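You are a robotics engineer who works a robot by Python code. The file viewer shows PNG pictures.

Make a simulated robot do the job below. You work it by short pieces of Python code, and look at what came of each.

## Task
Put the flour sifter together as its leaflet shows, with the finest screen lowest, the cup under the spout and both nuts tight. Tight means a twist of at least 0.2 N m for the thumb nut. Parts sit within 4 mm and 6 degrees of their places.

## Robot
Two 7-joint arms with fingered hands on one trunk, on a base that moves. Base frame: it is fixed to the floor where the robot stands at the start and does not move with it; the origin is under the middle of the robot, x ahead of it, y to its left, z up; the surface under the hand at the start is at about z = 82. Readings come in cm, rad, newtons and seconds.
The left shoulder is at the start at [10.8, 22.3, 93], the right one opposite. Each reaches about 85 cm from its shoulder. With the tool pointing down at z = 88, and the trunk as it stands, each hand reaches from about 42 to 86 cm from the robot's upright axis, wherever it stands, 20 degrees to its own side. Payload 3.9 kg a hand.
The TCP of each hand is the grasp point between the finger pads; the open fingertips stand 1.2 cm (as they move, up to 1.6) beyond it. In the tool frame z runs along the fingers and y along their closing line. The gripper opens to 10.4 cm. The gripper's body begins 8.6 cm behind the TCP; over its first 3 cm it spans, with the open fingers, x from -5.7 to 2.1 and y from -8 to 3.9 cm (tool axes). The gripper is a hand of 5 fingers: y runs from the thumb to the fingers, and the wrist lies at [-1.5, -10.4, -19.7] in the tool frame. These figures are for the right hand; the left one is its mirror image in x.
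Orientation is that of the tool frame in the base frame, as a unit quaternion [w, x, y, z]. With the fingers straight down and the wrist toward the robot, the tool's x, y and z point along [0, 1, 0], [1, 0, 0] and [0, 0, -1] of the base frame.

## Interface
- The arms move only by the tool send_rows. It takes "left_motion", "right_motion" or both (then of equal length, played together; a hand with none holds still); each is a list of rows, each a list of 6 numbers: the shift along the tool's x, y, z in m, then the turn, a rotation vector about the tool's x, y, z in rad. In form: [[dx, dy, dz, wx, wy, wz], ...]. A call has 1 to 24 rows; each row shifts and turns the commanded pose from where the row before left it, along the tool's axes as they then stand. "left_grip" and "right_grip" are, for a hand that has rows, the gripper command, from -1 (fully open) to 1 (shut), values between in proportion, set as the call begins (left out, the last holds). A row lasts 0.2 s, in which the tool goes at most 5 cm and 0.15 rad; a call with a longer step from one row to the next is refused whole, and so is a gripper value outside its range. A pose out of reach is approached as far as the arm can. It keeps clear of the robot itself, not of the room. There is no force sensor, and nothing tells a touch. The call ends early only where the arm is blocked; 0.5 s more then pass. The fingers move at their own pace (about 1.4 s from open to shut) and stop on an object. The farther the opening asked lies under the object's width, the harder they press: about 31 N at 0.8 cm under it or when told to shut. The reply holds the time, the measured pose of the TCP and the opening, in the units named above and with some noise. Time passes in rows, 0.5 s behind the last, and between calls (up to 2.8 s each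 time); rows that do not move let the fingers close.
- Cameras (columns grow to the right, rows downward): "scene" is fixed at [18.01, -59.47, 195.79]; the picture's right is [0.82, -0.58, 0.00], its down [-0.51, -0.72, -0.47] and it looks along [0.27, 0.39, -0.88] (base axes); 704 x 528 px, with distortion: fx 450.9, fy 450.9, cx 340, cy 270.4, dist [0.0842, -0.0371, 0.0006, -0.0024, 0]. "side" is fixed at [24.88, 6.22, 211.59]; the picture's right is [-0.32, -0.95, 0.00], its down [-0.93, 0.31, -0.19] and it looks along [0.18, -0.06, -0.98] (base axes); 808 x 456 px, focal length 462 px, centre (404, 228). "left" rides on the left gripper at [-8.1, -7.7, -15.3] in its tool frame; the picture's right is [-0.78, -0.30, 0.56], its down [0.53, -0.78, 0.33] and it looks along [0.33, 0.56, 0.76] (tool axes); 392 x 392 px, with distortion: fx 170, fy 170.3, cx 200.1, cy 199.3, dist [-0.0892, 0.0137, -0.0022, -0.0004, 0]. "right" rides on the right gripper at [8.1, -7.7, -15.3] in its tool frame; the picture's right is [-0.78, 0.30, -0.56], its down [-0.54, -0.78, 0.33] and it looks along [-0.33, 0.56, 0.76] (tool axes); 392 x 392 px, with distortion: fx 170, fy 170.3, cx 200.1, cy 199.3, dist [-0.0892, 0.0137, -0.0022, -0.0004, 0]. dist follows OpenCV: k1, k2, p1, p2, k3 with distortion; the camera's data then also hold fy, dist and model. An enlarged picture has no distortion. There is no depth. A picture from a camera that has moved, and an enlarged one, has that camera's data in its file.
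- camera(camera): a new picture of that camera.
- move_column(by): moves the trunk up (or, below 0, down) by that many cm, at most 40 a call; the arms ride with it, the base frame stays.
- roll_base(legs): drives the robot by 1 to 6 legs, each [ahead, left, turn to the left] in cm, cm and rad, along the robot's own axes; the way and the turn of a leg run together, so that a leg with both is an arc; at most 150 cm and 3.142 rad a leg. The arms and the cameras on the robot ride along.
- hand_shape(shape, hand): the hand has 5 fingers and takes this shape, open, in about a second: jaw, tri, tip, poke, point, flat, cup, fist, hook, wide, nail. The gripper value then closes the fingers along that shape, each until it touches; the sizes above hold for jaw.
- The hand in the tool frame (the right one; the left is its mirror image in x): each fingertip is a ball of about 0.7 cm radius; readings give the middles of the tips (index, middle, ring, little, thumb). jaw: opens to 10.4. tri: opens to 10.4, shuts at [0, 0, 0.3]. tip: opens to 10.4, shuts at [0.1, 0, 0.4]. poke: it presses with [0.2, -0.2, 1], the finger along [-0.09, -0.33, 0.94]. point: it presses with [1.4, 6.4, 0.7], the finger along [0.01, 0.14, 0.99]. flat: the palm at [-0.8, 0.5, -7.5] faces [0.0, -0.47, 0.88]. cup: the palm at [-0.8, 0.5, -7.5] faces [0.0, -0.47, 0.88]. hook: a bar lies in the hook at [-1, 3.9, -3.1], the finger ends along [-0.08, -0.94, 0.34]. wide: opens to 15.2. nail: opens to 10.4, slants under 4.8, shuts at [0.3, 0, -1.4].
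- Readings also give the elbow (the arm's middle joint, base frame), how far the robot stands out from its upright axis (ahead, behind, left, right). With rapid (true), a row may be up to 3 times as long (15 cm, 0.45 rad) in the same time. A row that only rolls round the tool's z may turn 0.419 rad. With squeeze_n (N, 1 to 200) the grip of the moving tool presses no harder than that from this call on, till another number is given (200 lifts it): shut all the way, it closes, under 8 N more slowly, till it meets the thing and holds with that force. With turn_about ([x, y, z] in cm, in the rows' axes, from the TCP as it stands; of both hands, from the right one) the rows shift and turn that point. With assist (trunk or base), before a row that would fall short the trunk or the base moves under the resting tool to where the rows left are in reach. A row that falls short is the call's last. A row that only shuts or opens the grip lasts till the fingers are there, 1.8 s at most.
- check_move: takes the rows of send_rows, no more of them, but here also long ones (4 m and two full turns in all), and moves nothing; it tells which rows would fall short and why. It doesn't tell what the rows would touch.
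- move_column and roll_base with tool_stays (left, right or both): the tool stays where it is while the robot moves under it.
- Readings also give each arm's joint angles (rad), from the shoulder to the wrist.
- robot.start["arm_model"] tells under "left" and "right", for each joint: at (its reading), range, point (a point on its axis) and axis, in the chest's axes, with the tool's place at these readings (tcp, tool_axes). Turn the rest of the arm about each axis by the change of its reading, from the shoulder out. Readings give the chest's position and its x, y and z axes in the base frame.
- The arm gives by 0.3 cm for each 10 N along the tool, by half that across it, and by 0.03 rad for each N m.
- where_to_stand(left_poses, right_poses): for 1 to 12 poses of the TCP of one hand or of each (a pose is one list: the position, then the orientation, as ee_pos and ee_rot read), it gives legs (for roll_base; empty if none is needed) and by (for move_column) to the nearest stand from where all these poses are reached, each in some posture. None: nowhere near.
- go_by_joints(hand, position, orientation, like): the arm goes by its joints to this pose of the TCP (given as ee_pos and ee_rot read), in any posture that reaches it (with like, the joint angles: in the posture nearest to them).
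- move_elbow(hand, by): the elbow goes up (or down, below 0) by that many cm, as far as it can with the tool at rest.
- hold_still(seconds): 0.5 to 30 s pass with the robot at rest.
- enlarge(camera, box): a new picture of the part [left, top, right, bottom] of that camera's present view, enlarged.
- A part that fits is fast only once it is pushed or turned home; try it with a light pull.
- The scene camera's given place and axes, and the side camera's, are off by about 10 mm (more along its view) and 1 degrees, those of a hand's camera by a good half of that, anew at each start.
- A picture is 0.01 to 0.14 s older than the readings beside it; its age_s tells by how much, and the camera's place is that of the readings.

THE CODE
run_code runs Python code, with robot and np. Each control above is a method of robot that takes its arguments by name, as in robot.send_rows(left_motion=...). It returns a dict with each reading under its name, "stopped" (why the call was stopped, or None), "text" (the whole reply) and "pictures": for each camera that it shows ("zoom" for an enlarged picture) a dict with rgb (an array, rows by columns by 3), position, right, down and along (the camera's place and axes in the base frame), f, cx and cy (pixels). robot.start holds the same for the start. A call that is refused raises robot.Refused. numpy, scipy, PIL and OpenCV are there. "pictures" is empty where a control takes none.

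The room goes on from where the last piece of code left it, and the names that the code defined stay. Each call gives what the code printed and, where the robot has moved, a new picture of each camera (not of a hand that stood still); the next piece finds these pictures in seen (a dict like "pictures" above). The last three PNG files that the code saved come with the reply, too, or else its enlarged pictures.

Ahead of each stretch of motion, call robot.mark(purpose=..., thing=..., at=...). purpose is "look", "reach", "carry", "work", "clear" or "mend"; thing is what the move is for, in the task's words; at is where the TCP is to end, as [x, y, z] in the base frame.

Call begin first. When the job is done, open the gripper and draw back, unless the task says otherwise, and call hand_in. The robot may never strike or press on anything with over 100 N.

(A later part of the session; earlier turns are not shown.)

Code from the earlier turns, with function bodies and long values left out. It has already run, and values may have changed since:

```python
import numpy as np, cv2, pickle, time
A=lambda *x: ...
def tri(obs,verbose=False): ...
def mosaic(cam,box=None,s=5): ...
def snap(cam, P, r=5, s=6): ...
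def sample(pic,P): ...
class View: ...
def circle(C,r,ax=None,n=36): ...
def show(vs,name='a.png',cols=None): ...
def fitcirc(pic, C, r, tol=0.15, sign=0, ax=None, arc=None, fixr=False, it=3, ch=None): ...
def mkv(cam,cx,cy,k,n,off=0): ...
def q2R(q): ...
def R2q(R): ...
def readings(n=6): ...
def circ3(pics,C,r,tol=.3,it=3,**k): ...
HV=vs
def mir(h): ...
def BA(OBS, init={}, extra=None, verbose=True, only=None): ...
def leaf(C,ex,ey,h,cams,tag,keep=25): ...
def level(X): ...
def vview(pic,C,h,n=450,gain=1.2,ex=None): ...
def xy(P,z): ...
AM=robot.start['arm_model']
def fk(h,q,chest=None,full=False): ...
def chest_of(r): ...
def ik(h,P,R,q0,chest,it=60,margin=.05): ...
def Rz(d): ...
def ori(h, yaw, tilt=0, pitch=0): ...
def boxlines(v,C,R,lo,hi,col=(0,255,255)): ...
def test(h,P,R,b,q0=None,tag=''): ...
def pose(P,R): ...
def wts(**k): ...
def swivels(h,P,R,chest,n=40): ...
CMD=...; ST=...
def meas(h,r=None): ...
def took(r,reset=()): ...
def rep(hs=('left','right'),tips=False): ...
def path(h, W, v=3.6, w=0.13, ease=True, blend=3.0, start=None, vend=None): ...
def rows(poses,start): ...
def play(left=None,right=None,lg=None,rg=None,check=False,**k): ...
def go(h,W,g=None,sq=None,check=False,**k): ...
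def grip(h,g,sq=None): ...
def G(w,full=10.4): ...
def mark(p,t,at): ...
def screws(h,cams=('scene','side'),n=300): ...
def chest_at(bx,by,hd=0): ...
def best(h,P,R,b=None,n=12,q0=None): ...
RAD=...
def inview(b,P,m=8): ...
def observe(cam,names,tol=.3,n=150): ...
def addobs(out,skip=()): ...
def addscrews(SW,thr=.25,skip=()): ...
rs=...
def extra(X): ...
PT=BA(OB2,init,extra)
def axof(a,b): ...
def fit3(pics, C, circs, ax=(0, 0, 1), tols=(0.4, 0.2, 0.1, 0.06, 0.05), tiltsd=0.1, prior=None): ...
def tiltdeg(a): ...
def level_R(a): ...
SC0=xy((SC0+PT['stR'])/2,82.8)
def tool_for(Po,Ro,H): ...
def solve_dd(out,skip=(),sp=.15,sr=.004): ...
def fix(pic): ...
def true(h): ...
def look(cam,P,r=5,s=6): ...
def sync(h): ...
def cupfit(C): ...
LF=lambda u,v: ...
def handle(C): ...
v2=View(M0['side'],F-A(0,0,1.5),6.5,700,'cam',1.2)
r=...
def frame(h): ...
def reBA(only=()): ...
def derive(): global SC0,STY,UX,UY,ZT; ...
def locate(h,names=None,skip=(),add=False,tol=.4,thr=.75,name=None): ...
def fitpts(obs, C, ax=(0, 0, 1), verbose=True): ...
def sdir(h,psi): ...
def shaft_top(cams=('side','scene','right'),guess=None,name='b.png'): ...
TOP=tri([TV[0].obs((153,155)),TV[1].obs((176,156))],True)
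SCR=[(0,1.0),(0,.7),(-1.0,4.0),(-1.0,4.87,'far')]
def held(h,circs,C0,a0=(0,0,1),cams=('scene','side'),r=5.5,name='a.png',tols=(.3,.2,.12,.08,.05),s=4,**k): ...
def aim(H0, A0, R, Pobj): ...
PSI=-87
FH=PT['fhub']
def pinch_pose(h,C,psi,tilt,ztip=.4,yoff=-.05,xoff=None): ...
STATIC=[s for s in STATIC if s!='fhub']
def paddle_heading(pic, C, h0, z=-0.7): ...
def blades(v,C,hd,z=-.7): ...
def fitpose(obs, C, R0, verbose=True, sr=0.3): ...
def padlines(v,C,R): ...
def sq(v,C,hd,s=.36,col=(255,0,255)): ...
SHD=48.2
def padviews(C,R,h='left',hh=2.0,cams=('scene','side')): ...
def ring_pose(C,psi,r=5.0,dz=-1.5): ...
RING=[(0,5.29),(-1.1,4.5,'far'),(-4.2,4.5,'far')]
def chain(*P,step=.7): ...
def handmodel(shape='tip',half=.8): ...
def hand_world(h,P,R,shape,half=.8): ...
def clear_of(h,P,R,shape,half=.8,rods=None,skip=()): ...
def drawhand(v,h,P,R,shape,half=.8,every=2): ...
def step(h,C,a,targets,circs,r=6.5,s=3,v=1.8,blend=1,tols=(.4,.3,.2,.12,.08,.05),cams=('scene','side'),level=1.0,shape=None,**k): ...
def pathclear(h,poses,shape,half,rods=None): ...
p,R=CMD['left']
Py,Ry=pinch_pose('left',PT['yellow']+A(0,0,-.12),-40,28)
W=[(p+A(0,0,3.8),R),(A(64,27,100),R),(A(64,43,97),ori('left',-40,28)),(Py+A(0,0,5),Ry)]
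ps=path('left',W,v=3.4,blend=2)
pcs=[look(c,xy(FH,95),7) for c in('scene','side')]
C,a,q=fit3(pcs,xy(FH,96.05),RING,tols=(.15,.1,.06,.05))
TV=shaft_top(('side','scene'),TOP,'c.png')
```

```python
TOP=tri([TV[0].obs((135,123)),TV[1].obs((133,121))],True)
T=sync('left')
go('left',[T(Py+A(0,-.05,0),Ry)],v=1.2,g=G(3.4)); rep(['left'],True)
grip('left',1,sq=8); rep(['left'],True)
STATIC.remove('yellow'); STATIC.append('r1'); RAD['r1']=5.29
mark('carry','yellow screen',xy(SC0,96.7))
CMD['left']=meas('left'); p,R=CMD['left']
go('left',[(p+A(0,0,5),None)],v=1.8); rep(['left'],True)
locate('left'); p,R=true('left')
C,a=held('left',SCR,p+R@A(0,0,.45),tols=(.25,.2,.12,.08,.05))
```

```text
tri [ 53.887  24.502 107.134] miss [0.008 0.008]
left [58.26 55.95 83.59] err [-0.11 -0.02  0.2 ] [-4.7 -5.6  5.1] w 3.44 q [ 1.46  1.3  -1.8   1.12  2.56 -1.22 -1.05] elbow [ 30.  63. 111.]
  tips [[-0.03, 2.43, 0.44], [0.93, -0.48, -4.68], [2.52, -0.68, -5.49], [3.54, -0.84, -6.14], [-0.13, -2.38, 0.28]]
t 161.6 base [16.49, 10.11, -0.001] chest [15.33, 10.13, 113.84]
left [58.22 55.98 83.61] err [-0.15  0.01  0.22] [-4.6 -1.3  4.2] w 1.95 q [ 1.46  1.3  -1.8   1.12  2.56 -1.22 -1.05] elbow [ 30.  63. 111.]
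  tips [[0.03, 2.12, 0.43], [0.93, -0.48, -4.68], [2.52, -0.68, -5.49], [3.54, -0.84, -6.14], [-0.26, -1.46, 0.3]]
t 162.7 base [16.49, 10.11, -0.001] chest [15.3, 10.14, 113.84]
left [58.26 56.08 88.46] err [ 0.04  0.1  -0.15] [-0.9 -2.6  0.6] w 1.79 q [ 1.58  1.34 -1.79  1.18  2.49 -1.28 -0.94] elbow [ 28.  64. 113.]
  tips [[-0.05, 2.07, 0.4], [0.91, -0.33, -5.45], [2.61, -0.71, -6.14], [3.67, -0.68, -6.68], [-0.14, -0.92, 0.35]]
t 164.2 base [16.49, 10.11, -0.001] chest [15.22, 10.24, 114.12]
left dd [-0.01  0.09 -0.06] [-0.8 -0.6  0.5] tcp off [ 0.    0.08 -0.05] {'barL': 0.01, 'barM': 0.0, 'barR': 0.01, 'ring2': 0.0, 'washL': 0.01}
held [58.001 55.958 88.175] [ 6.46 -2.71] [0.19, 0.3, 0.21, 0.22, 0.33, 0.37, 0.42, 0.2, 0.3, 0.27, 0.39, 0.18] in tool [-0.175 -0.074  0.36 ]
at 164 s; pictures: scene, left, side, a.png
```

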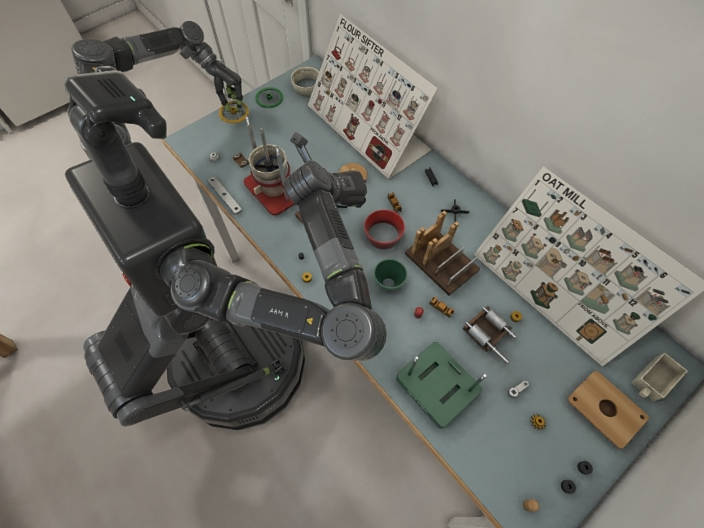

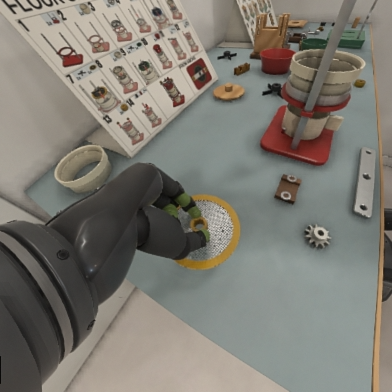

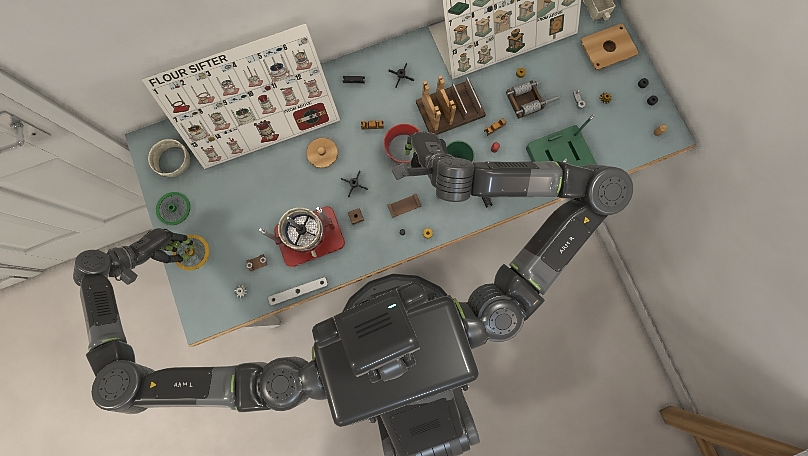

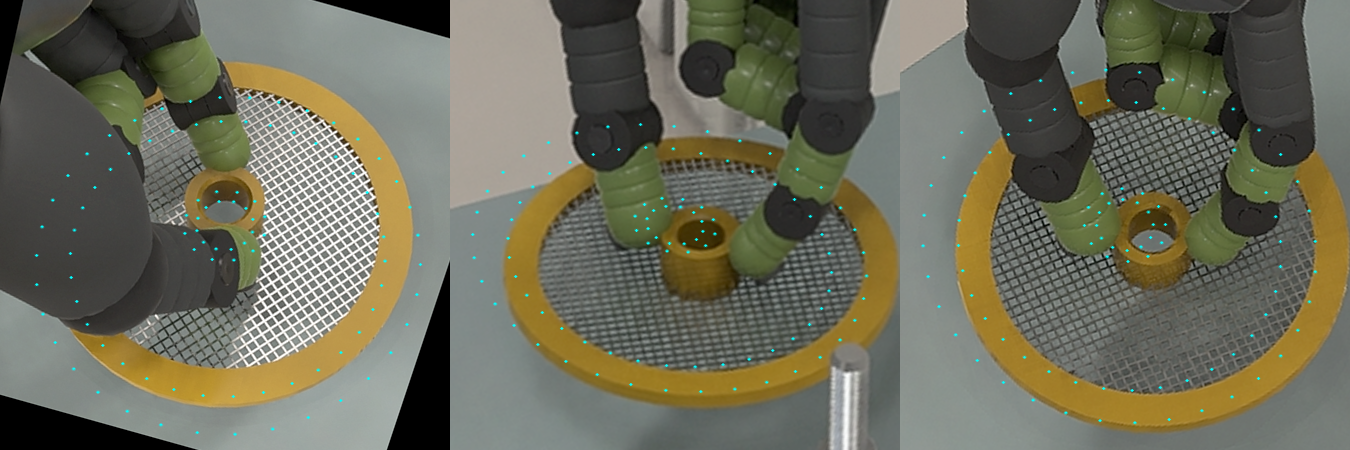

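```python
C0=tri([HV[0].obs((224,202)),HV[1].obs((251,234)),HV[2].obs((253,228))],True)
C,a=held('left',SCR,C0,tols=(.15,.12,.08,.05),name=None)
p,R=true('left'); H0=R.T@(C-p); A0=R.T@a; T=sync('left')
def tipmid(h):
    t=A(ST['r'][h+'_fingertips']); return (t[0]+t[4])/2
tm0=tipmid('left')
Pe,Re=aim(H0,A0,ori('left',PSI,28),TOP+A(0,0,1.4+.6))
W=[T(A(57,47,108),ori('left',-66,28)),T(Pe+A(0,8,1.3),Re),T(Pe+A(0,1,.6),Re),T(Pe,Re)]
go('left',W,v=3.2,blend=2); rep(['left'],True)
locate('left'); p,R=true('left')
C,a=held('left',SCR,p+R@(H0+tipmid('left')-tm0),R@A0,tols=(.2,.15,.12,.08,.05)); print(TOP,'bottom',C-1.4*a-TOP)
```

```text
tri [58.528 55.532 88.093] miss [0.016 0.004 0.018]
held [58.515 55.509 88.165] [0.22 0.53] [0.64, 0.72, 0.52, 0.41, 0.68, 0.5, 0.84, 0.44, 0.71, 0.57, 0.68, 0.34] in tool [-0.182  0.608  0.382]
left [ 53.99  24.99 109.29] err [-0.2  -0.06 -0.14] [ 5.   0.2 -6.8] w 1.83 q [ 1.91  0.84 -1.6   1.62  2.51 -1.5  -0.54] elbow [ 41.  55. 121.]
  tips [[-0.05, 2.07, 0.4], [0.92, -0.33, -5.53], [2.61, -0.71, -6.14], [3.67, -0.68, -6.68], [-0.23, -1.03, 0.33]]
t 168.5 base [16.49, 10.11, -0.001] chest [15.29, 10.1, 114.6]
left dd [ 0.02 -0.04  0.05] [-3.1  3.4  0.9] tcp off [-0.03 -0.1   0.07] {'postR': 0.01, 'barL': 0.0, 'barM': 0.01, 'barR': 0.01, 'washL': 0.01, 'washR': 0.0, 'nut1': 0.02, 'padC': 0.02}
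held [ 53.829  24.388 108.954] [ 0.26 -1.27] [0.61, 0.59, 0.5, 0.36, 0.53, 0.63, 0.7, 0.32, 0.57, 0.76, 0.51, 0.3] in tool [0.058 0.497 0.434]
[ 53.887  24.502 107.134] bottom [-0.063 -0.083  0.421]
at 168 s; pictures: scene, left, side, a.png
```

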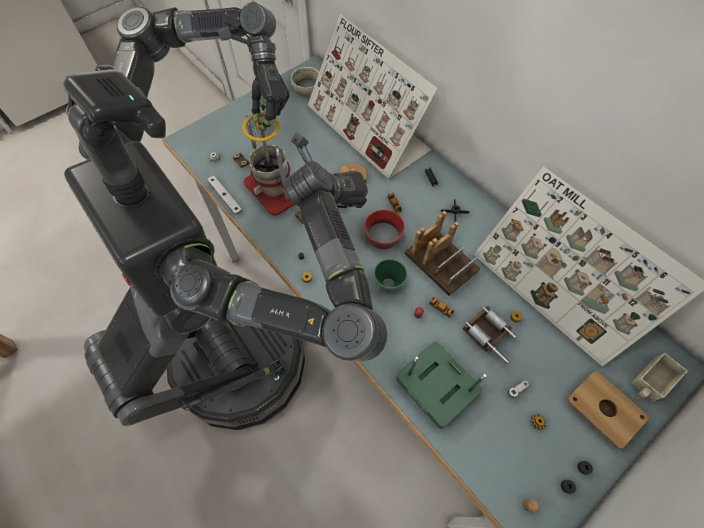

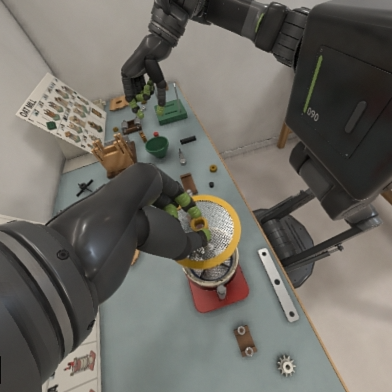

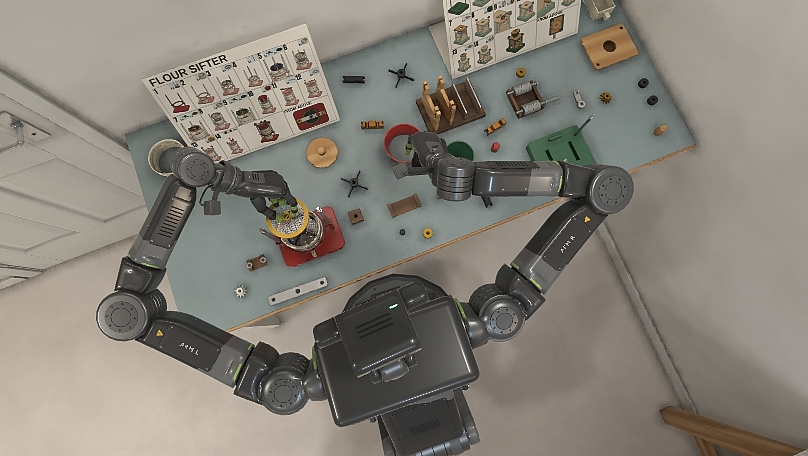

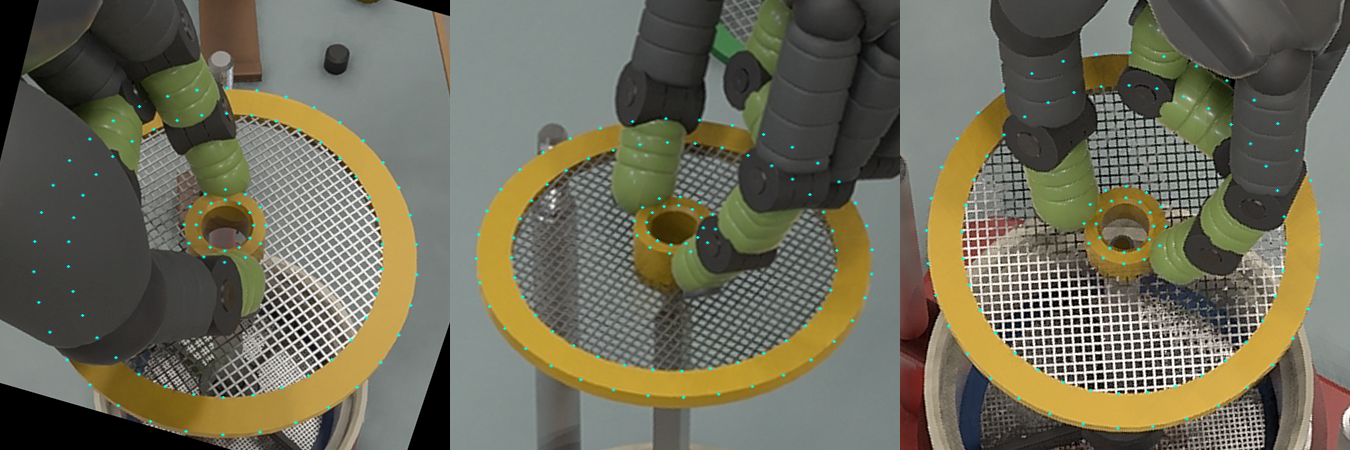

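```python
p,R=true('left'); H0=R.T@(C-p); A0=R.T@a; T=sync('left'); AX=xy((PT['r1']+FH)/2,0)
w1=[T(*aim(H0,A0,R,TOP+A(0,0,1.55))),T(*aim(H0,A0,R,TOP+A(0,0,-1.5)))]
ps=path('left',w1,v=.65,blend=.2)[:-1]; ps+=path('left',[T(*aim(H0,A0,R,xy(AX,97.9)))],v=1.8,start=ps[-1])
play(left=ps); rep(['left'],True)
locate('left',skip=('r1',)); p,R=true('left')
C,a=held('left',SCR,p+R@H0,R@A0,tols=(.2,.15,.12,.08,.05)); print(AX)
```

```text
left [53.82 25.08 98.26] err [0.07 0.08 0.03] [-0.1  4.   1.4] w 1.78 q [ 1.73  0.89 -1.67  1.7   2.4  -1.33 -0.68] elbow [ 41.  57. 116.]
  tips [[-0.05, 2.07, 0.4], [0.91, -0.41, -5.5], [2.61, -0.71, -6.14], [3.67, -0.68, -6.68], [-0.11, -0.97, 0.25]]
t 171.7 base [16.49, 10.11, -0.001] chest [15.3, 9.92, 114.08]
left dd [ 0.02 -0.1   0.03] [-2.8  2.6 -0.1] tcp off [-0.02 -0.15  0.05] {'postL': 0.02, 'postR': 0.01, 'barL': 0.01, 'barM': 0.01, 'barR': 0.0, 'washL': 0.01, 'washR': 0.0, 'hopper': 0.01}
held [53.714 24.449 97.818] [-0.27  1.02] [0.44, 0.6, 0.49, 0.33, 0.54, 0.56, 0.64, 0.32, 0.56, 0.57, 0.43, 0.24] in tool [0.144 0.465 0.496]
[53.589 24.391  0.   ]
at 172 s; pictures: scene, left, side, a.png
```

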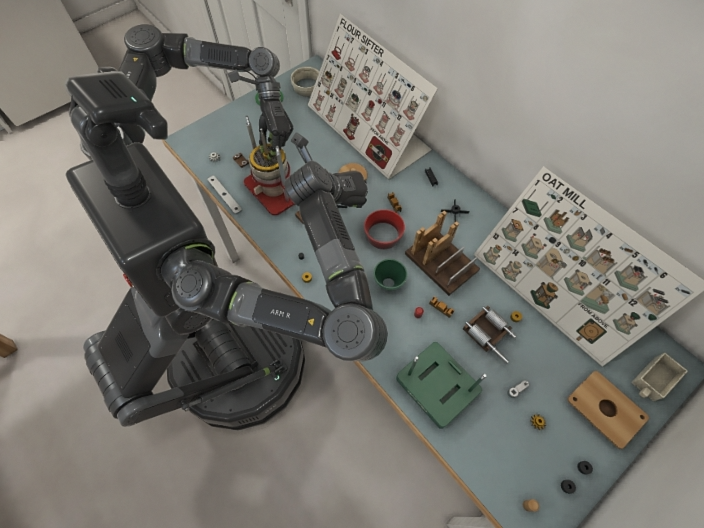

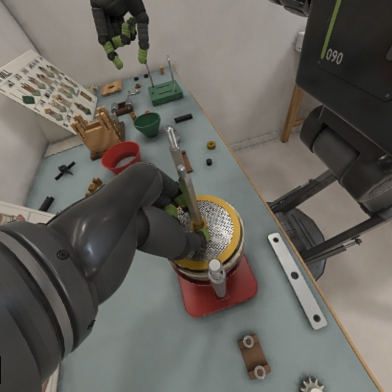

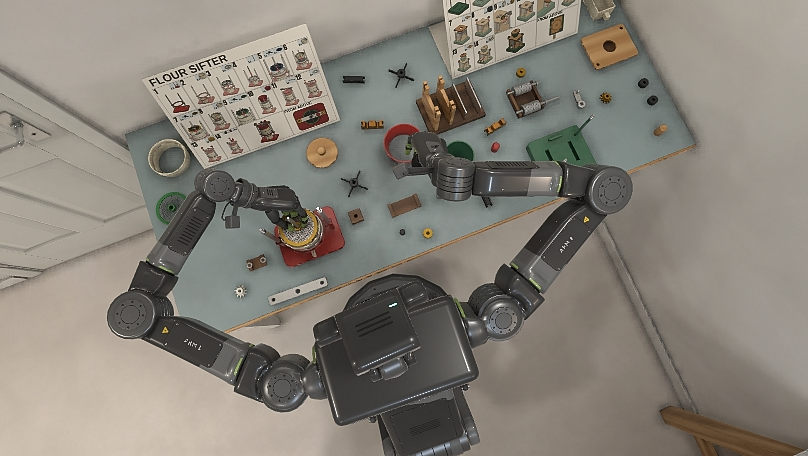

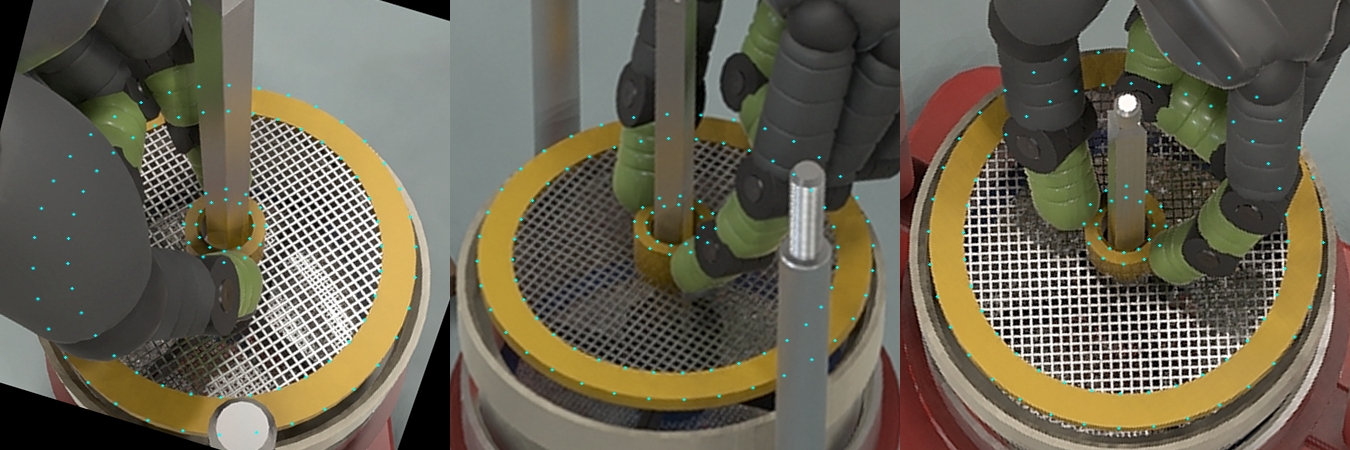

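```python
print(C,a,SCR,RING,FH,AX,TOP,SHD,PSI,STATIC)
rep(tips=True)
```

```text
[53.714 24.449 97.818] [-0.005  0.018  1.   ] [(0, 1.0), (0, 0.7), (-1.0, 4.0), (-1.0, 4.87, 'far')] [(0, 5.29), (-1.1, 4.5, 'far'), (-4.2, 4.5, 'far')] [53.572 24.338 91.448] [53.589 24.391  0.   ] [ 53.887  24.502 107.134] 48.2 -87 ['postL', 'postR', 'green', 'padB', 'barL', 'barM', 'barR', 'ring2', 'washL', 'washR', 'hopper', 'nut1', 'cap', 'knob', 'padC', 'r1']
left [53.82 25.08 98.26] err [0.07 0.08 0.03] [-0.1  4.   1.4] w 1.78 q [ 1.73  0.89 -1.67  1.7   2.4  -1.33 -0.68] elbow [ 41.  57. 116.]
  tips [[-0.05, 2.07, 0.4], [0.91, -0.41, -5.5], [2.61, -0.71, -6.14], [3.67, -0.68, -6.68], [-0.11, -0.97, 0.25]]
right [ 58.07  -6.29 107.84] err [ 0.07 -0.29 -0.16] [-2.   0.6 -1.7] w 3.01 q [ 2.03  1.04 -1.52  2.31 -1.82  1.4  -1.45] elbow [ 36. -40. 121.]
  tips [[-0.01, 2.31, 0.4], [-0.84, -0.42, -4.81], [-2.55, -0.69, -5.58], [-3.55, -0.83, -6.22], [0.0, -2.29, 0.28]]
t 171.7 base [16.49, 10.11, -0.001] chest [15.3, 9.92, 114.08]
at 172 s; pictures: none, as the robot has not moved
```

```python
mark('carry','yellow (medium) screen',(53.7,25.0,96.8))
C,a=step('left',C,a,[xy(A(53.61,24.42,0),96.32)],SCR,r=5.5,s=4,v=.7)
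```

```text
left [53.79 25.03 96.69] err [ 0.07 -0.01 -0.08] [-3.8 -0.6 -1.5] w 1.8 q [ 1.71  0.89 -1.68  1.7   2.38 -1.31 -0.68] elbow [ 42.  57. 115.]
  tips [[-0.05, 2.07, 0.4], [0.91, -0.41, -5.5], [2.61, -0.71, -6.14], [3.67, -0.68, -6.68], [-0.2, -0.98, 0.34]]
t 173.0 base [16.49, 10.11, -0.001] chest [15.3, 9.92, 114.08]
left dd [0.13 0.02 0.08] [-2.2  3.2  0.5] tcp off [ 0.08 -0.02  0.1 ] {'postL': 0.01, 'postR': 0.01, 'barL': 0.01, 'barM': 0.01, 'barR': 0.01, 'washL': 0.01, 'washR': 0.01, 'hopper': 0.01}
held [53.526 24.386 96.538] [-1.61 -3.14] [0.4, 0.6, 0.37, 0.08, 0.42, 0.6, 0.36, 0.14, 0.54, 0.67, 0.33, 0.36] in tool [-0.208  0.604  0.399]
at 173 s; pictures: scene, left, side, a.png
```

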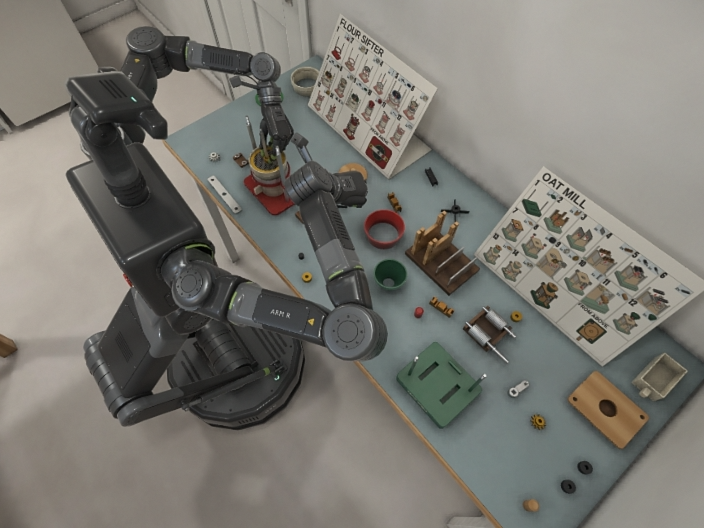

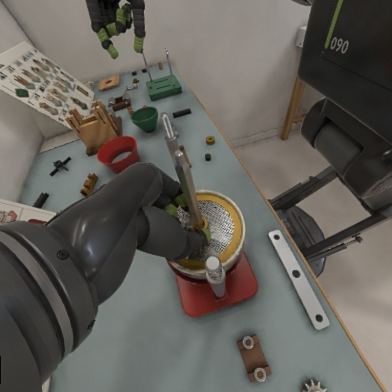

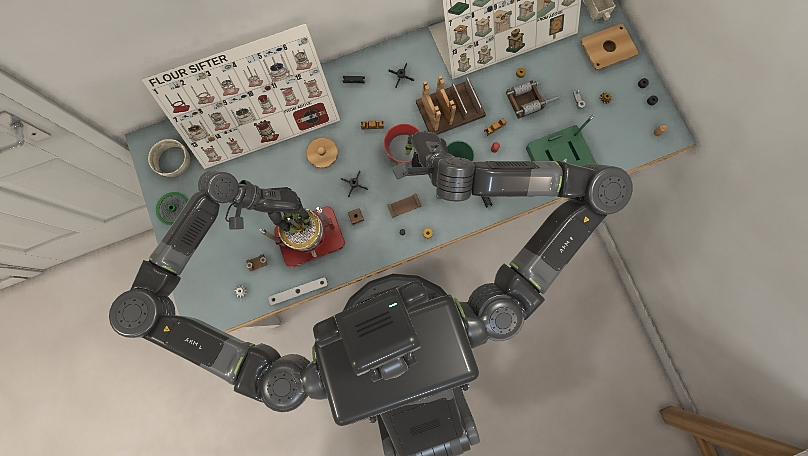

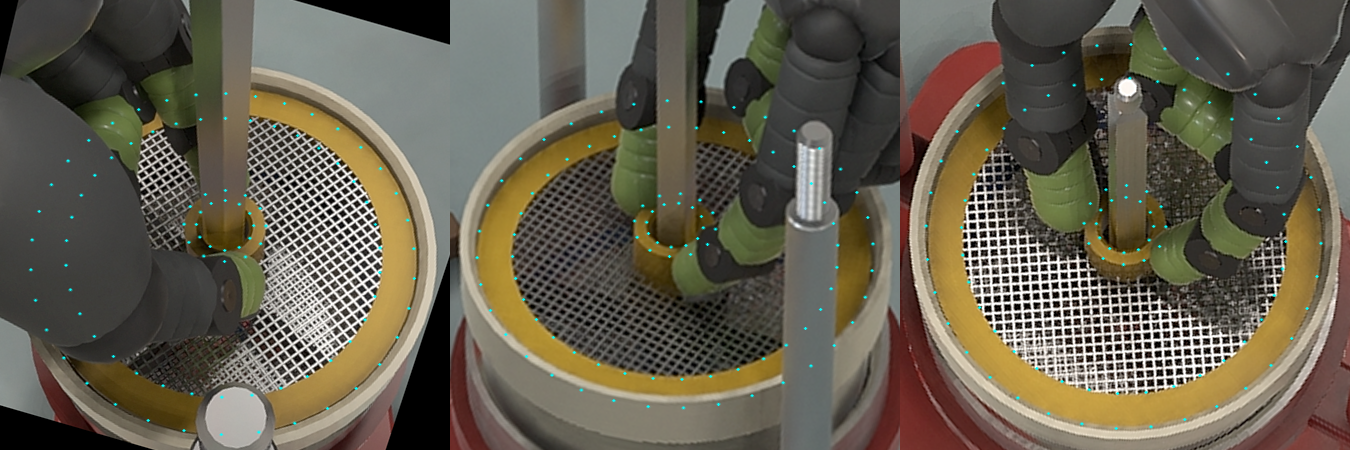

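```python
pcs=[look(c,C,6,6 if c!='left' else 4) for c in ('left','scene','side')]
vs=[View(p,C+A(0,0,-1),6,660,'cam',1.3) for p in pcs]
show(vs[:2],'a.png'); show(vs[2:],'b.png')
for cs in ([(0,1.0),(0,.7),(-1,4.0)],[(-1,4.0)]):
    print(fit3(pcs,C,cs,a,tols=(.2,.12,.08,.05),tiltsd=.3))
print(fit3(pcs,PT['r1'],[(0,5.29)],tols=(.2,.12,.08,.05),tiltsd=.3))
```

```text
(array([53.534, 24.388, 96.493]), array([-0.045, -0.003,  0.999]), [0.47, 0.6, 0.34, 0.56, 0.62, 0.39, 0.56, 0.69, 0.3])
(array([53.591, 24.367, 96.562]), array([-0.05 , -0.023,  0.998]), [0.23, 0.52, 0.39])
(array([53.557, 24.406, 95.974]), array([ 0.002, -0.002,  1.   ]), [0.59, 0.67, 0.71])
at 173 s; pictures: a.png, b.png
```

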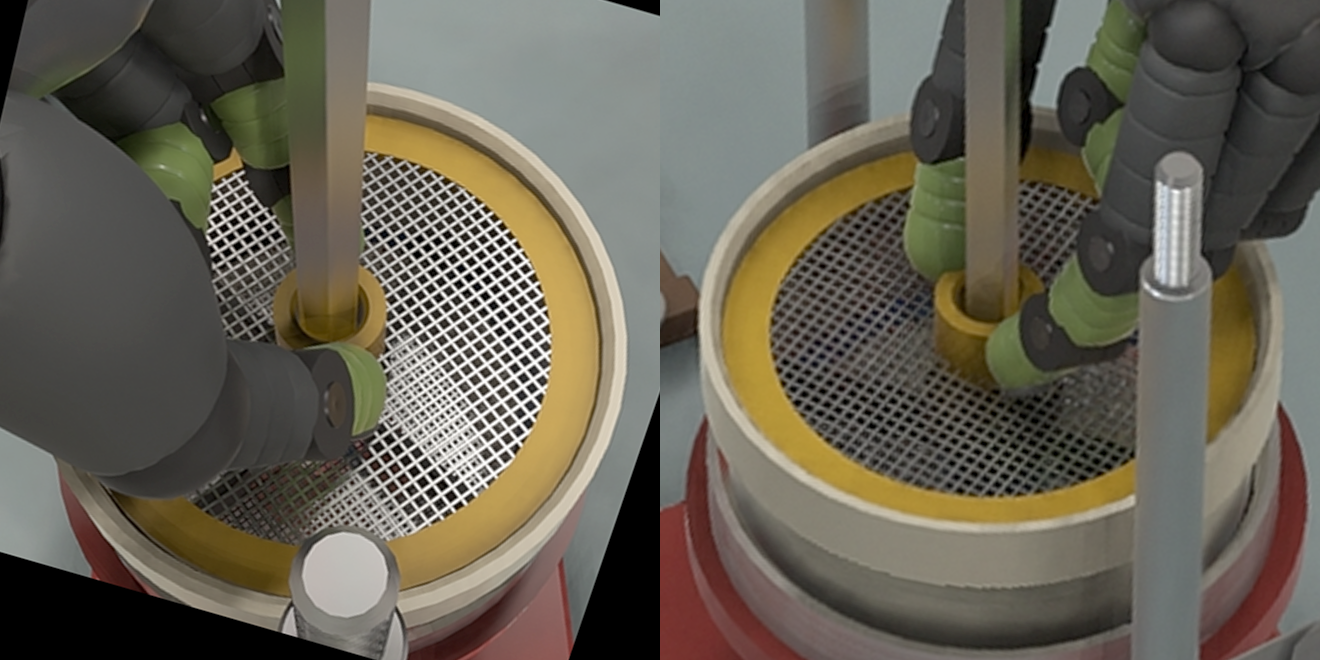

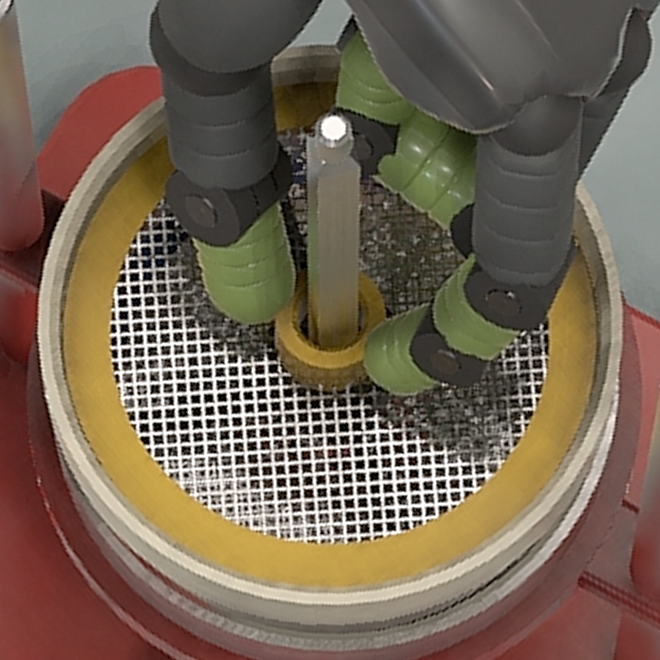

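```python
print(PT['padB'])
pcs=[look(c,PT['padB'],5,6) for c in('scene','side')]
show([View(p,PT['padB']+A(0,0,-1),5,500,'top',1.5).grid(2) for p in pcs],'a.png')
def armclear(h,P,R,b=None,q0=None,rods=None):
    ch=chest_at(*b) if b is not None else chest_of(ST['r'])
    q,ep,er,pts=ik(h,A(P),R,q0 if q0 is not None else ST['r'][h+'_joint angles'],ch,100,.02)
    el,wr=pts[3],pts[5]; S=el+(wr-el)*np.linspace(0,1,40)[:,None]; out={}
    for k,top in (rods or {'shaft':TOP,'postL':PT['postL'],'postR':PT['postR']}).items():
        out[k]=round(float(np.hypot(np.linalg.norm(S[:,:2]-top[:2],axis=1),np.maximum(S[:,2]-top[2],0)).min()),1)
    return np.round(q,2),round(ep,2),np.round(el),np.round(wr),out
for psi in(-90,-80):
  for tl in (28,15):
    P,R=pinch_pose('left',PT['padB']+A(0,0,-.55),psi,tl)
    print(psi,tl,armclear('left',P,R),clear_of('left',P,R,'tip'))
    print('   +8',armclear('left',P,R,(24.5,10.1,0)))
print(armclear('left',*meas('left')))
print(ST['r']['text'])
```

```text
[64.573  7.888 83.95 ]
-90 28 (array([ 1.45,  0.14, -1.7 ,  0.79,  2.36, -1.33, -0.94]), np.float64(0.0), array([ 51.,  35., 108.]), array([ 75.,  18., 100.]), {'shaft': 6.9, 'postL': 1.6, 'postR': 12.8}) {'shaft': (11.3, 'camera'), 'postL': (16.5, 'camera'), 'postR': (8.3, 'camera')}
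   +8 (array([ 1.47,  0.35, -1.75,  1.32,  2.29, -1.08, -0.73]), np.float64(0.0), array([ 58.,  42., 108.]), array([ 75.,  18., 100.]), {'shaft': 13.5, 'postL': 9.8, 'postR': 17.7})
-90 15 (array([ 1.5 ,  0.28, -1.71,  1.13,  2.21, -1.07, -0.87]), np.float64(0.0), array([ 51.,  39., 109.]), array([ 71.,  18., 102.]), {'shaft': 8.1, 'postL': 3.8, 'postR': 13.0}) {'shaft': (8.2, 'camera'), 'postL': (14.2, 'camera'), 'postR': (4.2, 'camera')}
   +8 (array([ 1.54,  0.43, -1.79,  1.55,  2.09, -0.87, -0.64]), np.float64(0.0), array([ 57.,  44., 110.]), array([ 71.,  18., 102.]), {'shaft': 12.4, 'postL': 9.7, 'postR': 15.6})
-80 28 (array([ 1.46,  0.25, -1.71,  0.98,  2.34, -1.14, -0.77]), np.float64(0.01), array([ 51.,  38., 108.]), array([ 73.,  20., 100.]), {'shaft': 8.8, 'postL': 3.8, 'postR': 14.3}) {'shaft': (10.2, 'camera'), 'postL': (15.7, 'camera'), 'postR': (6.9, 'camera')}
   +8 (array([ 1.49,  0.43, -1.77,  1.45,  2.25, -0.91, -0.56]), np.float64(0.0), array([ 57.,  44., 109.]), array([ 73.,  20., 100.]), {'shaft': 13.7, 'postL': 10.3, 'postR': 17.6})
-80 15 (array([ 1.52,  0.35, -1.75,  1.26,  2.15, -0.91, -0.67]), np.float64(0.0), array([ 50.,  41., 110.]), array([ 69.,  19., 102.]), {'shaft': 8.3, 'postL': 4.3, 'postR': 12.9}) {'shaft': (8.1, 'camera'), 'postL': (13.8, 'wrist'), 'postR': (3.0, 'camera')}
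   +8 (array([ 1.58,  0.47, -1.85,  1.65,  2.01, -0.72, -0.41]), np.float64(0.0), array([ 57.,  45., 111.]), array([ 69.,  19., 102.]), {'shaft': 11.8, 'postL': 9.4, 'postR': 14.7})
(array([ 1.7 ,  0.88, -1.68,  1.68,  2.39, -1.32, -0.69]), np.float64(0.01), array([ 41.,  56., 115.]), array([ 64.,  36., 113.]), {'shaft': 16.5, 'postL': 12.8, 'postR': 22.2})
time: 173.0
left_ee_pos: [53.79, 25.03, 96.69]
left_ee_rot: [0.009, 0.971, 0.021, -0.24]
left_width: 1.8
left_shape: tip
left_fingertips: [[-0.05, 2.07, 0.4], [0.91, -0.41, -5.5], [2.61, -0.71, -6.14], [3.67, -0.68, -6.68], [-0.2, -0.98, 0.34]]
left_joint angles: [1.707, 0.887, -1.676, 1.703, 2.382, -1.311, -0.679]
left_elbow: [41.67, 56.83, 115.42]
right_ee_pos: [58.07, -6.29, 107.84]
right_ee_rot: [-0.105, 0.782, 0.599, 0.137]
right_width: 3.01
right_shape: tip
right_fingertips: [[-0.01, 2.31, 0.4], [-0.84, -0.42, -4.81], [-2.55, -0.69, -5.58], [-3.55, -0.83, -6.22], [0.0, -2.29, 0.28]]
right_joint angles: [2.026, 1.045, -1.525, 2.311, -1.82, 1.405, -1.454]
right_elbow: [36.08, -39.77, 120.82]
left joints allow a turn about the tool's z of: [2.094, -3.84]
trunk travel left (down, up): [-25.6, 13.5]
robot x, y, heading: [16.49, 10.11, -0.001]
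stands out: [53.5, 39.1, 53.5, 56.0]
chest position: [15.3, 9.92, 114.08]
chest axes: [[0.9977, 0.0005, -0.0682], [-0.0005, 1.0, 0.0], [0.0682, 0.0, 0.9977]]
at 173 s; pictures: a.png
```

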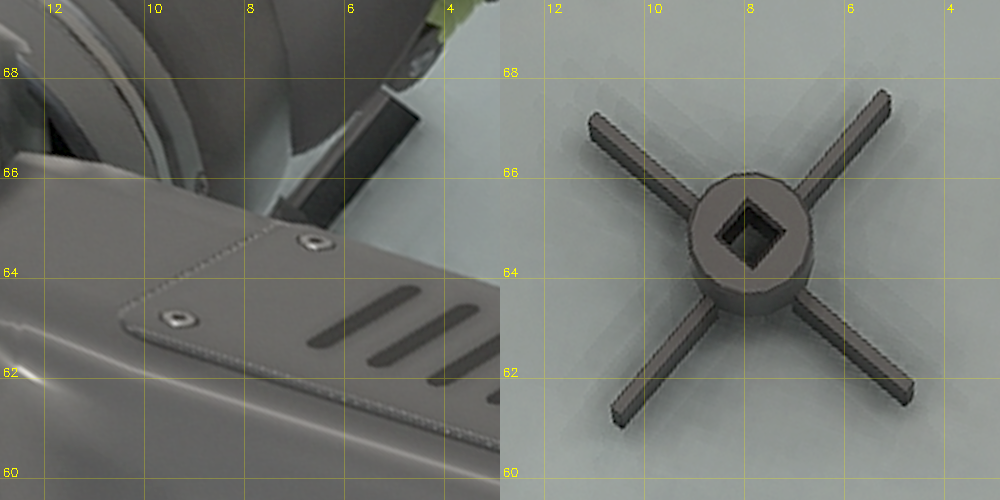

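```python
qL=A(ST['r']['left_joint angles'])
for b in[(25.5,10.1,0),(27,11,0),(26,14,0)]:
    print(b)
    print(' padB',armclear('left',*pinch_pose('left',PT['padB']+A(0,0,-.55),-90,28),b))
    for z in(97,108.5): print(' stand',z,best('left',*pinch_pose('left',xy(AX,z),-87,28),b,6))
    for psi in(0,20,35): print(' ring2',psi,best('left',*ring_pose(PT['ring2'],psi),b,6))
    print(' ringplace',best('left',*ring_pose(xy(AX,99.45),-40),b,6),best('left',*ring_pose(xy(AX,111),-40),b,6))
    print(' green',best('left',*pinch_pose('left',PT['green'],-40,28),b,6))
    for yw in(-43,2): print(' padC',yw,best('right',*pinch_pose('right',PT['padC']+A(0,0,-.55),yw,10),b,6))
print(AM['left']['range'])
```

```text
(25.5, 10.1, 0)
 padB (array([ 1.48,  0.37, -1.75,  1.38,  2.28, -1.05, -0.7 ]), np.float64(0.02), array([ 59.,  42., 108.]), array([ 75.,  18., 100.]), {'shaft': 14.1, 'postL': 10.6, 'postR': 18.1})
 stand 97 (0.46, array([ 1.74,  1.05, -1.69,  2.05,  2.34, -1.19, -0.52]), array([ 46.,  60., 115.]))
 stand 108.5 (0.41, array([ 1.76,  1.01, -1.33,  1.98,  2.45, -1.44, -0.29]), array([ 47.,  59., 117.]))
 ring2 0 None
 ring2 20 (0.55, array([ 1.39,  0.83, -1.54,  0.58,  2.13, -0.68, -0.04]), array([ 51.,  55., 108.]))
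 ring2 35 (0.79, array([ 1.49,  0.95, -1.78,  0.88,  1.75, -0.47,  0.68]), array([ 48.,  58., 110.]))
 ringplace (0.19, array([ 1.94,  1.21, -1.88,  2.33,  1.81, -0.71,  0.48]), array([ 41.,  62., 117.])) (0.28, array([ 2.16,  1.17, -1.7 ,  2.23,  2.11, -0.95,  0.51]), array([ 41.,  62., 121.]))
 green (0.09, array([ 1.35,  0.79, -1.71,  0.13,  2.61, -1.66, -1.28]), array([ 51.,  54., 107.]))
 padC -43 (0.64, array([ 1.55,  0.55, -1.79,  1.17, -2.22,  1.1 , -1.45]), array([ 57., -28., 111.]))
 padC 2 (0.39, array([ 1.53,  0.66, -1.76,  1.07, -1.68,  0.66, -2.61]), array([ 55., -31., 111.]))
(27, 11, 0)
 padB (array([ 1.48,  0.37, -1.76,  1.44,  2.26, -1.01, -0.66]), np.float64(0.02), array([ 60.,  43., 109.]), array([ 75.,  18., 100.]), {'shaft': 15.2, 'postL': 12.0, 'postR': 18.7})
 stand 97 (0.4, array([ 1.75,  1.05, -1.7 ,  2.11,  2.33, -1.15, -0.48]), array([ 47.,  61., 116.]))
 stand 108.5 (0.43, array([ 1.4 ,  0.9 , -0.87,  2.04,  2.3 , -1.57, -0.06]), array([ 51.,  58., 110.]))
 ring2 0 None
 ring2 20 (0.74, array([ 1.4 ,  0.92, -1.59,  0.78,  2.06, -0.61,  0.09]), array([ 50.,  58., 109.]))
 ring2 35 (0.75, array([ 1.51,  1.01, -1.81,  1.02,  1.62, -0.45,  0.83]), array([ 48.,  60., 111.]))
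 ringplace (0.13, array([ 1.96,  1.2 , -1.89,  2.38,  1.75, -0.69,  0.57]), array([ 42.,  63., 118.])) (0.23, array([ 2.18,  1.17, -1.7 ,  2.28,  2.09, -0.93,  0.57]), array([ 42.,  62., 121.]))
 green (0.43, array([ 1.3 ,  1.01, -1.49,  0.57,  2.43, -1.49, -1.13]), array([ 48.,  60., 108.]))
 padC -43 (0.64, array([ 1.63,  0.59, -1.93,  1.26, -2.17,  1.06, -1.37]), array([ 58., -28., 113.]))
 padC 2 (0.44, array([ 1.6 ,  0.71, -1.89,  1.16, -1.65,  0.6 , -2.56]), array([ 56., -31., 112.]))
(26, 14, 0)
 padB (array([ 1.47,  0.28, -1.75,  1.33,  2.27, -1.02, -0.66]), np.float64(0.0), array([ 60.,  43., 108.]), array([ 75.,  18., 100.]), {'shaft': 15.0, 'postL': 11.9, 'postR': 18.7})
 stand 97 (0.44, array([ 1.75,  0.95, -1.7 ,  2.08,  2.32, -1.1 , -0.43]), array([ 49.,  62., 116.]))
 stand 108.5 (0.45, array([ 1.76,  0.91, -1.33,  2.01,  2.42, -1.36, -0.2 ]), array([ 50.,  61., 117.]))
 ring2 0 (0.09, array([ 1.42,  0.57, -1.66,  0.13,  2.54, -1.03, -0.59]), array([ 56.,  52., 107.]))
 ring2 20 (0.81, array([ 1.42,  0.9 , -1.63,  0.84,  1.98, -0.57,  0.22]), array([ 50.,  61., 109.]))
 ring2 35 (0.72, array([ 1.53,  0.97, -1.85,  1.06,  1.49, -0.46,  1.01]), array([ 48.,  62., 111.]))
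 ringplace (0.16, array([ 2.  ,  1.07, -1.94,  2.35,  1.68, -0.63,  0.7 ]), array([ 45.,  64., 119.])) (0.26, array([ 2.21,  1.05, -1.74,  2.26,  2.05, -0.86,  0.65]), array([ 44.,  64., 123.]))
 green (0.45, array([ 1.3 ,  1.04, -1.49,  0.73,  2.42, -1.39, -1.04]), array([ 46.,  63., 108.]))
 padC -43 (0.65, array([ 1.55,  0.63, -1.79,  1.19, -2.21,  1.06, -1.5 ]), array([ 56., -26., 111.]))
 padC 2 (0.26, array([ 1.53,  0.72, -1.75,  1.06, -1.59,  0.65, -2.74]), array([ 54., -29., 111.]))
[[-1.15192, 2.96706], [-0.40143, 2.56563], [-2.56563, 2.56563], [0.03491, 2.51327], [-2.86234, 2.86234], [-2.00713, 2.00713], [-3.00197, 3.00197]]
at 173 s; pictures: none, as the robot has not moved
```

```python
p,R=meas('left'); CMD['left']=(p,R)
mark('clear','yellow (medium) screen',p+A(6.5,.5,3.5))
grip('left',G(3.8)); rep(['left'],True)
go('left',[(p+A(.8,0,2.5),R),(p+A(6.5,.5,3.5),R)],v=2.2,blend=1.5); rep(['left'],True)
pcs=[look(c,xy(AX,96),6,6 if c!='left' else 4) for c in ('scene','side')]
locate('left')
C,a=held('left',SCR[:3],xy(AX,96.3),r=5.5)
```

```text
left [53.77 25.02 96.7 ] err [-0.02 -0.01  0.01] [0. 0. 0.] w 3.72 q [ 1.71  0.89 -1.68  1.7   2.38 -1.31 -0.68] elbow [ 42.  57. 115.]
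  tips [[-0.04, 2.62, 0.4], [0.87, -0.37, -4.7], [2.52, -0.73, -5.62], [3.61, -0.82, -6.27], [0.02, -2.66, 0.28]]
t 174.6 base [16.49, 10.11, -0.001] chest [15.3, 9.92, 114.08]
left [ 60.34  25.37 100.33] err [ 0.05 -0.16  0.14] [ 0. -0. -0.] w 3.72 q [ 1.72  0.74 -1.62  1.37  2.42 -1.49 -0.75] elbow [ 44.  53. 116.]
  tips [[-0.04, 2.62, 0.4], [0.87, -0.37, -4.7], [2.53, -0.74, -5.47], [3.61, -0.82, -6.27], [0.02, -2.66, 0.28]]
t 176.2 base [16.49, 10.11, -0.001] chest [15.3, 10.09, 114.51]
left dd [0.03 0.02 0.03] [-2.5  4.8  2. ] tcp off [-0.04 -0.02  0.05] {'postL': 0.01, 'barL': 0.0, 'barM': 0.0, 'barR': 0.01, 'washL': 0.01, 'washR': 0.01, 'r1': 0.03}
held [53.516 24.388 96.261] [ 0.16 -0.01] [0.68, 0.79, 0.73, 0.82, 0.78, 0.78, 0.67, 0.76, 0.73] in tool [-4.083  0.603  6.853]
at 176 s; pictures: scene, left, side, a.png
```

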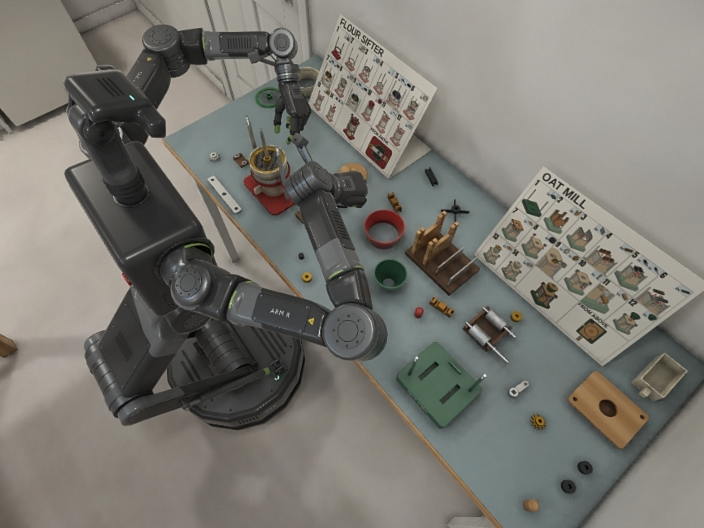

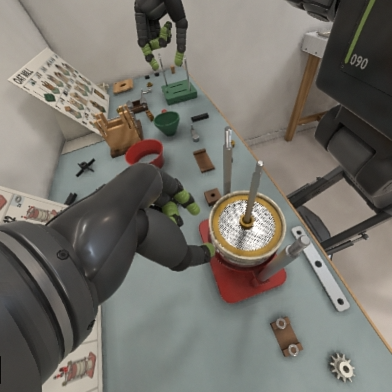

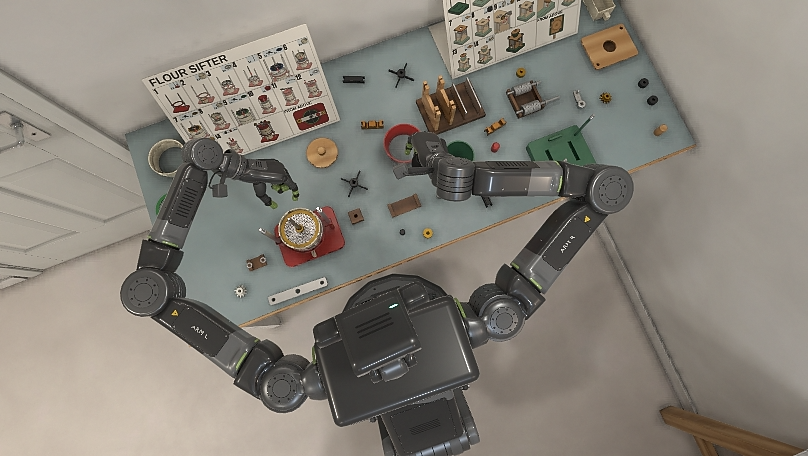

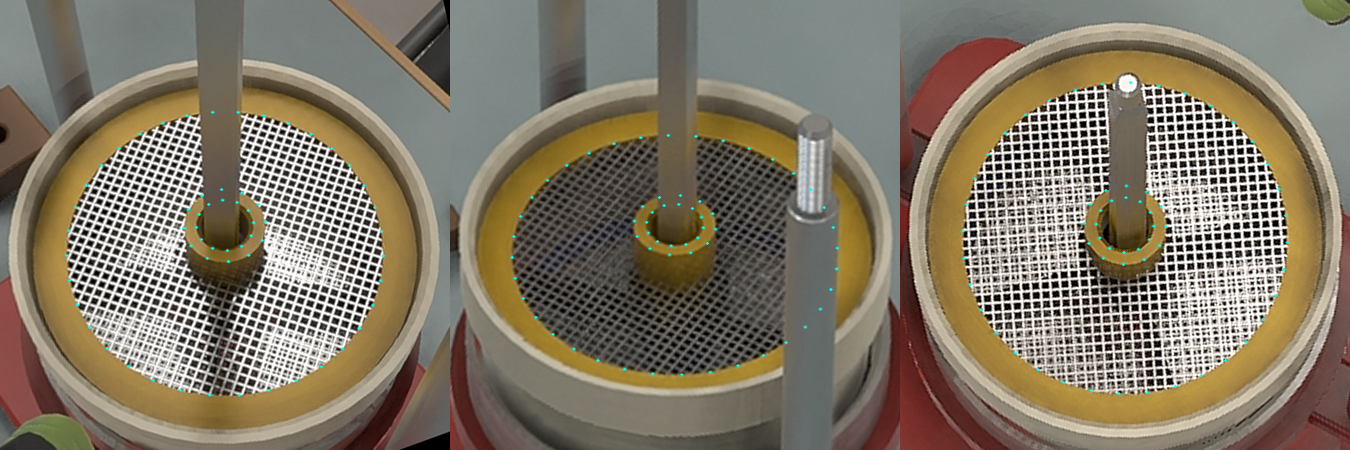

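```python
PT['yhub']=C.copy()
vs=shaft_top(('side','scene','left'),TOP,None)
pcs=[v.pic for v in vs]
Ct,r,rs,o=circ3(pcs,TOP,.21,.3); print(Ct,r,rs)
v2=[]
for p in pcs:
    v=View(p,Ct+A(0,0,-1),2,440,'cam',1.4); v.circ(Ct,.21,dots=8)
    for z in(-1.25,-2.5): sq(v,Ct+A(0,0,z)+(xy(AX,0)-xy(Ct,0))*(-z/16),SHD)
    v2.append(v)
show(v2,'a.png')
```

```text
Traceback (most recent call last):
  File "code107", line 4, in <module>
    Ct,r,rs,o=circ3(pcs,TOP,.21,.3); print(Ct,r,rs)
              ~~~~~^^^^^^^^^^^^^^^^
  File "code16", line 7, in circ3
    c,rr,rms,inl=fitcirc(p,C,r,tol if i==0 else .1,**k); o.append((p,proj(p,c))); rs.append((round(rr,3),round(inl,2)))
                 ~~~~~~~^^^^^^^^^^^^^^^^^^^^^^^^^^^^^^^
ValueError: a cannot be empty unless no samples are taken
at 176 s; pictures: 2022_zoom.png, 2023_zoom.png, 2025_zoom.png
```

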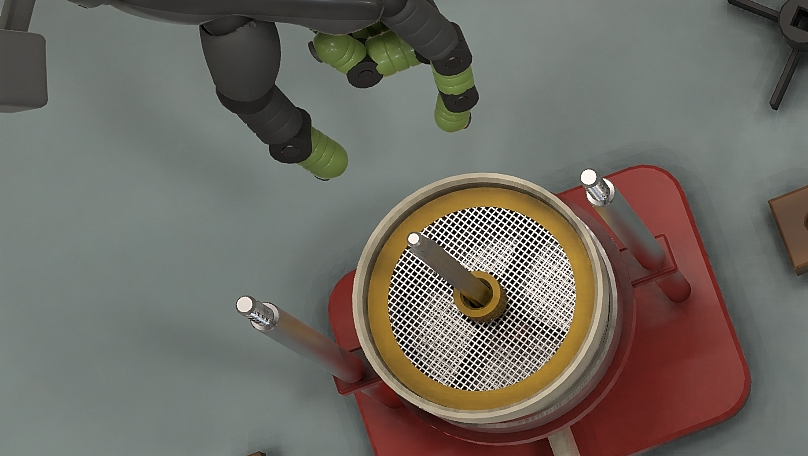

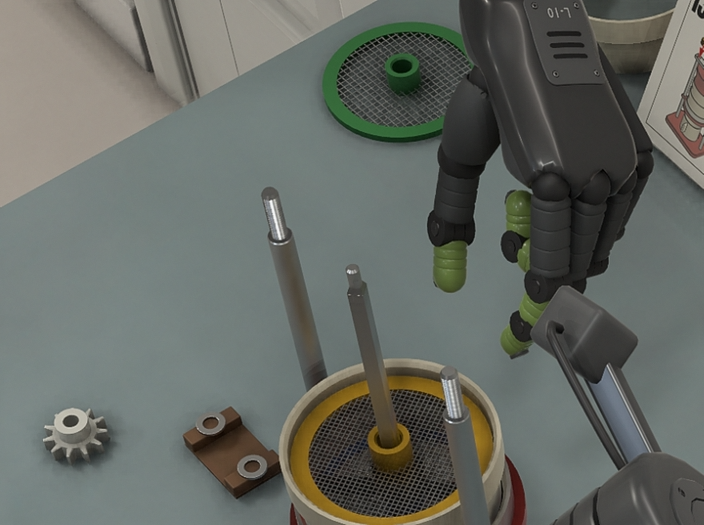

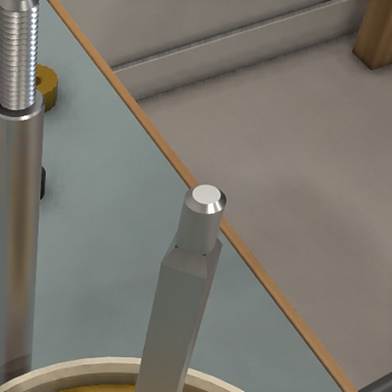

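```python
def shaftviews(cams,T,hd,hh=1.5):
    v2=[]
    for c in cams:
        v=View(look(c,T+A(0,0,-1),2.5),T+A(0,0,-.8),hh,450,'cam',1.4); v.circ(T,.21,dots=8)
        for z in(-1.25,-2.): sq(v,T+A(0,0,z)+(xy(AX,0)-xy(T,0))*(-z/16),hd)
        v2.append(v)
    show(v2,'a.png'); return v2
v2=shaftviews(('side','scene','left'),TOP,SHD)
```

```text
at 176 s; pictures: a.png
```

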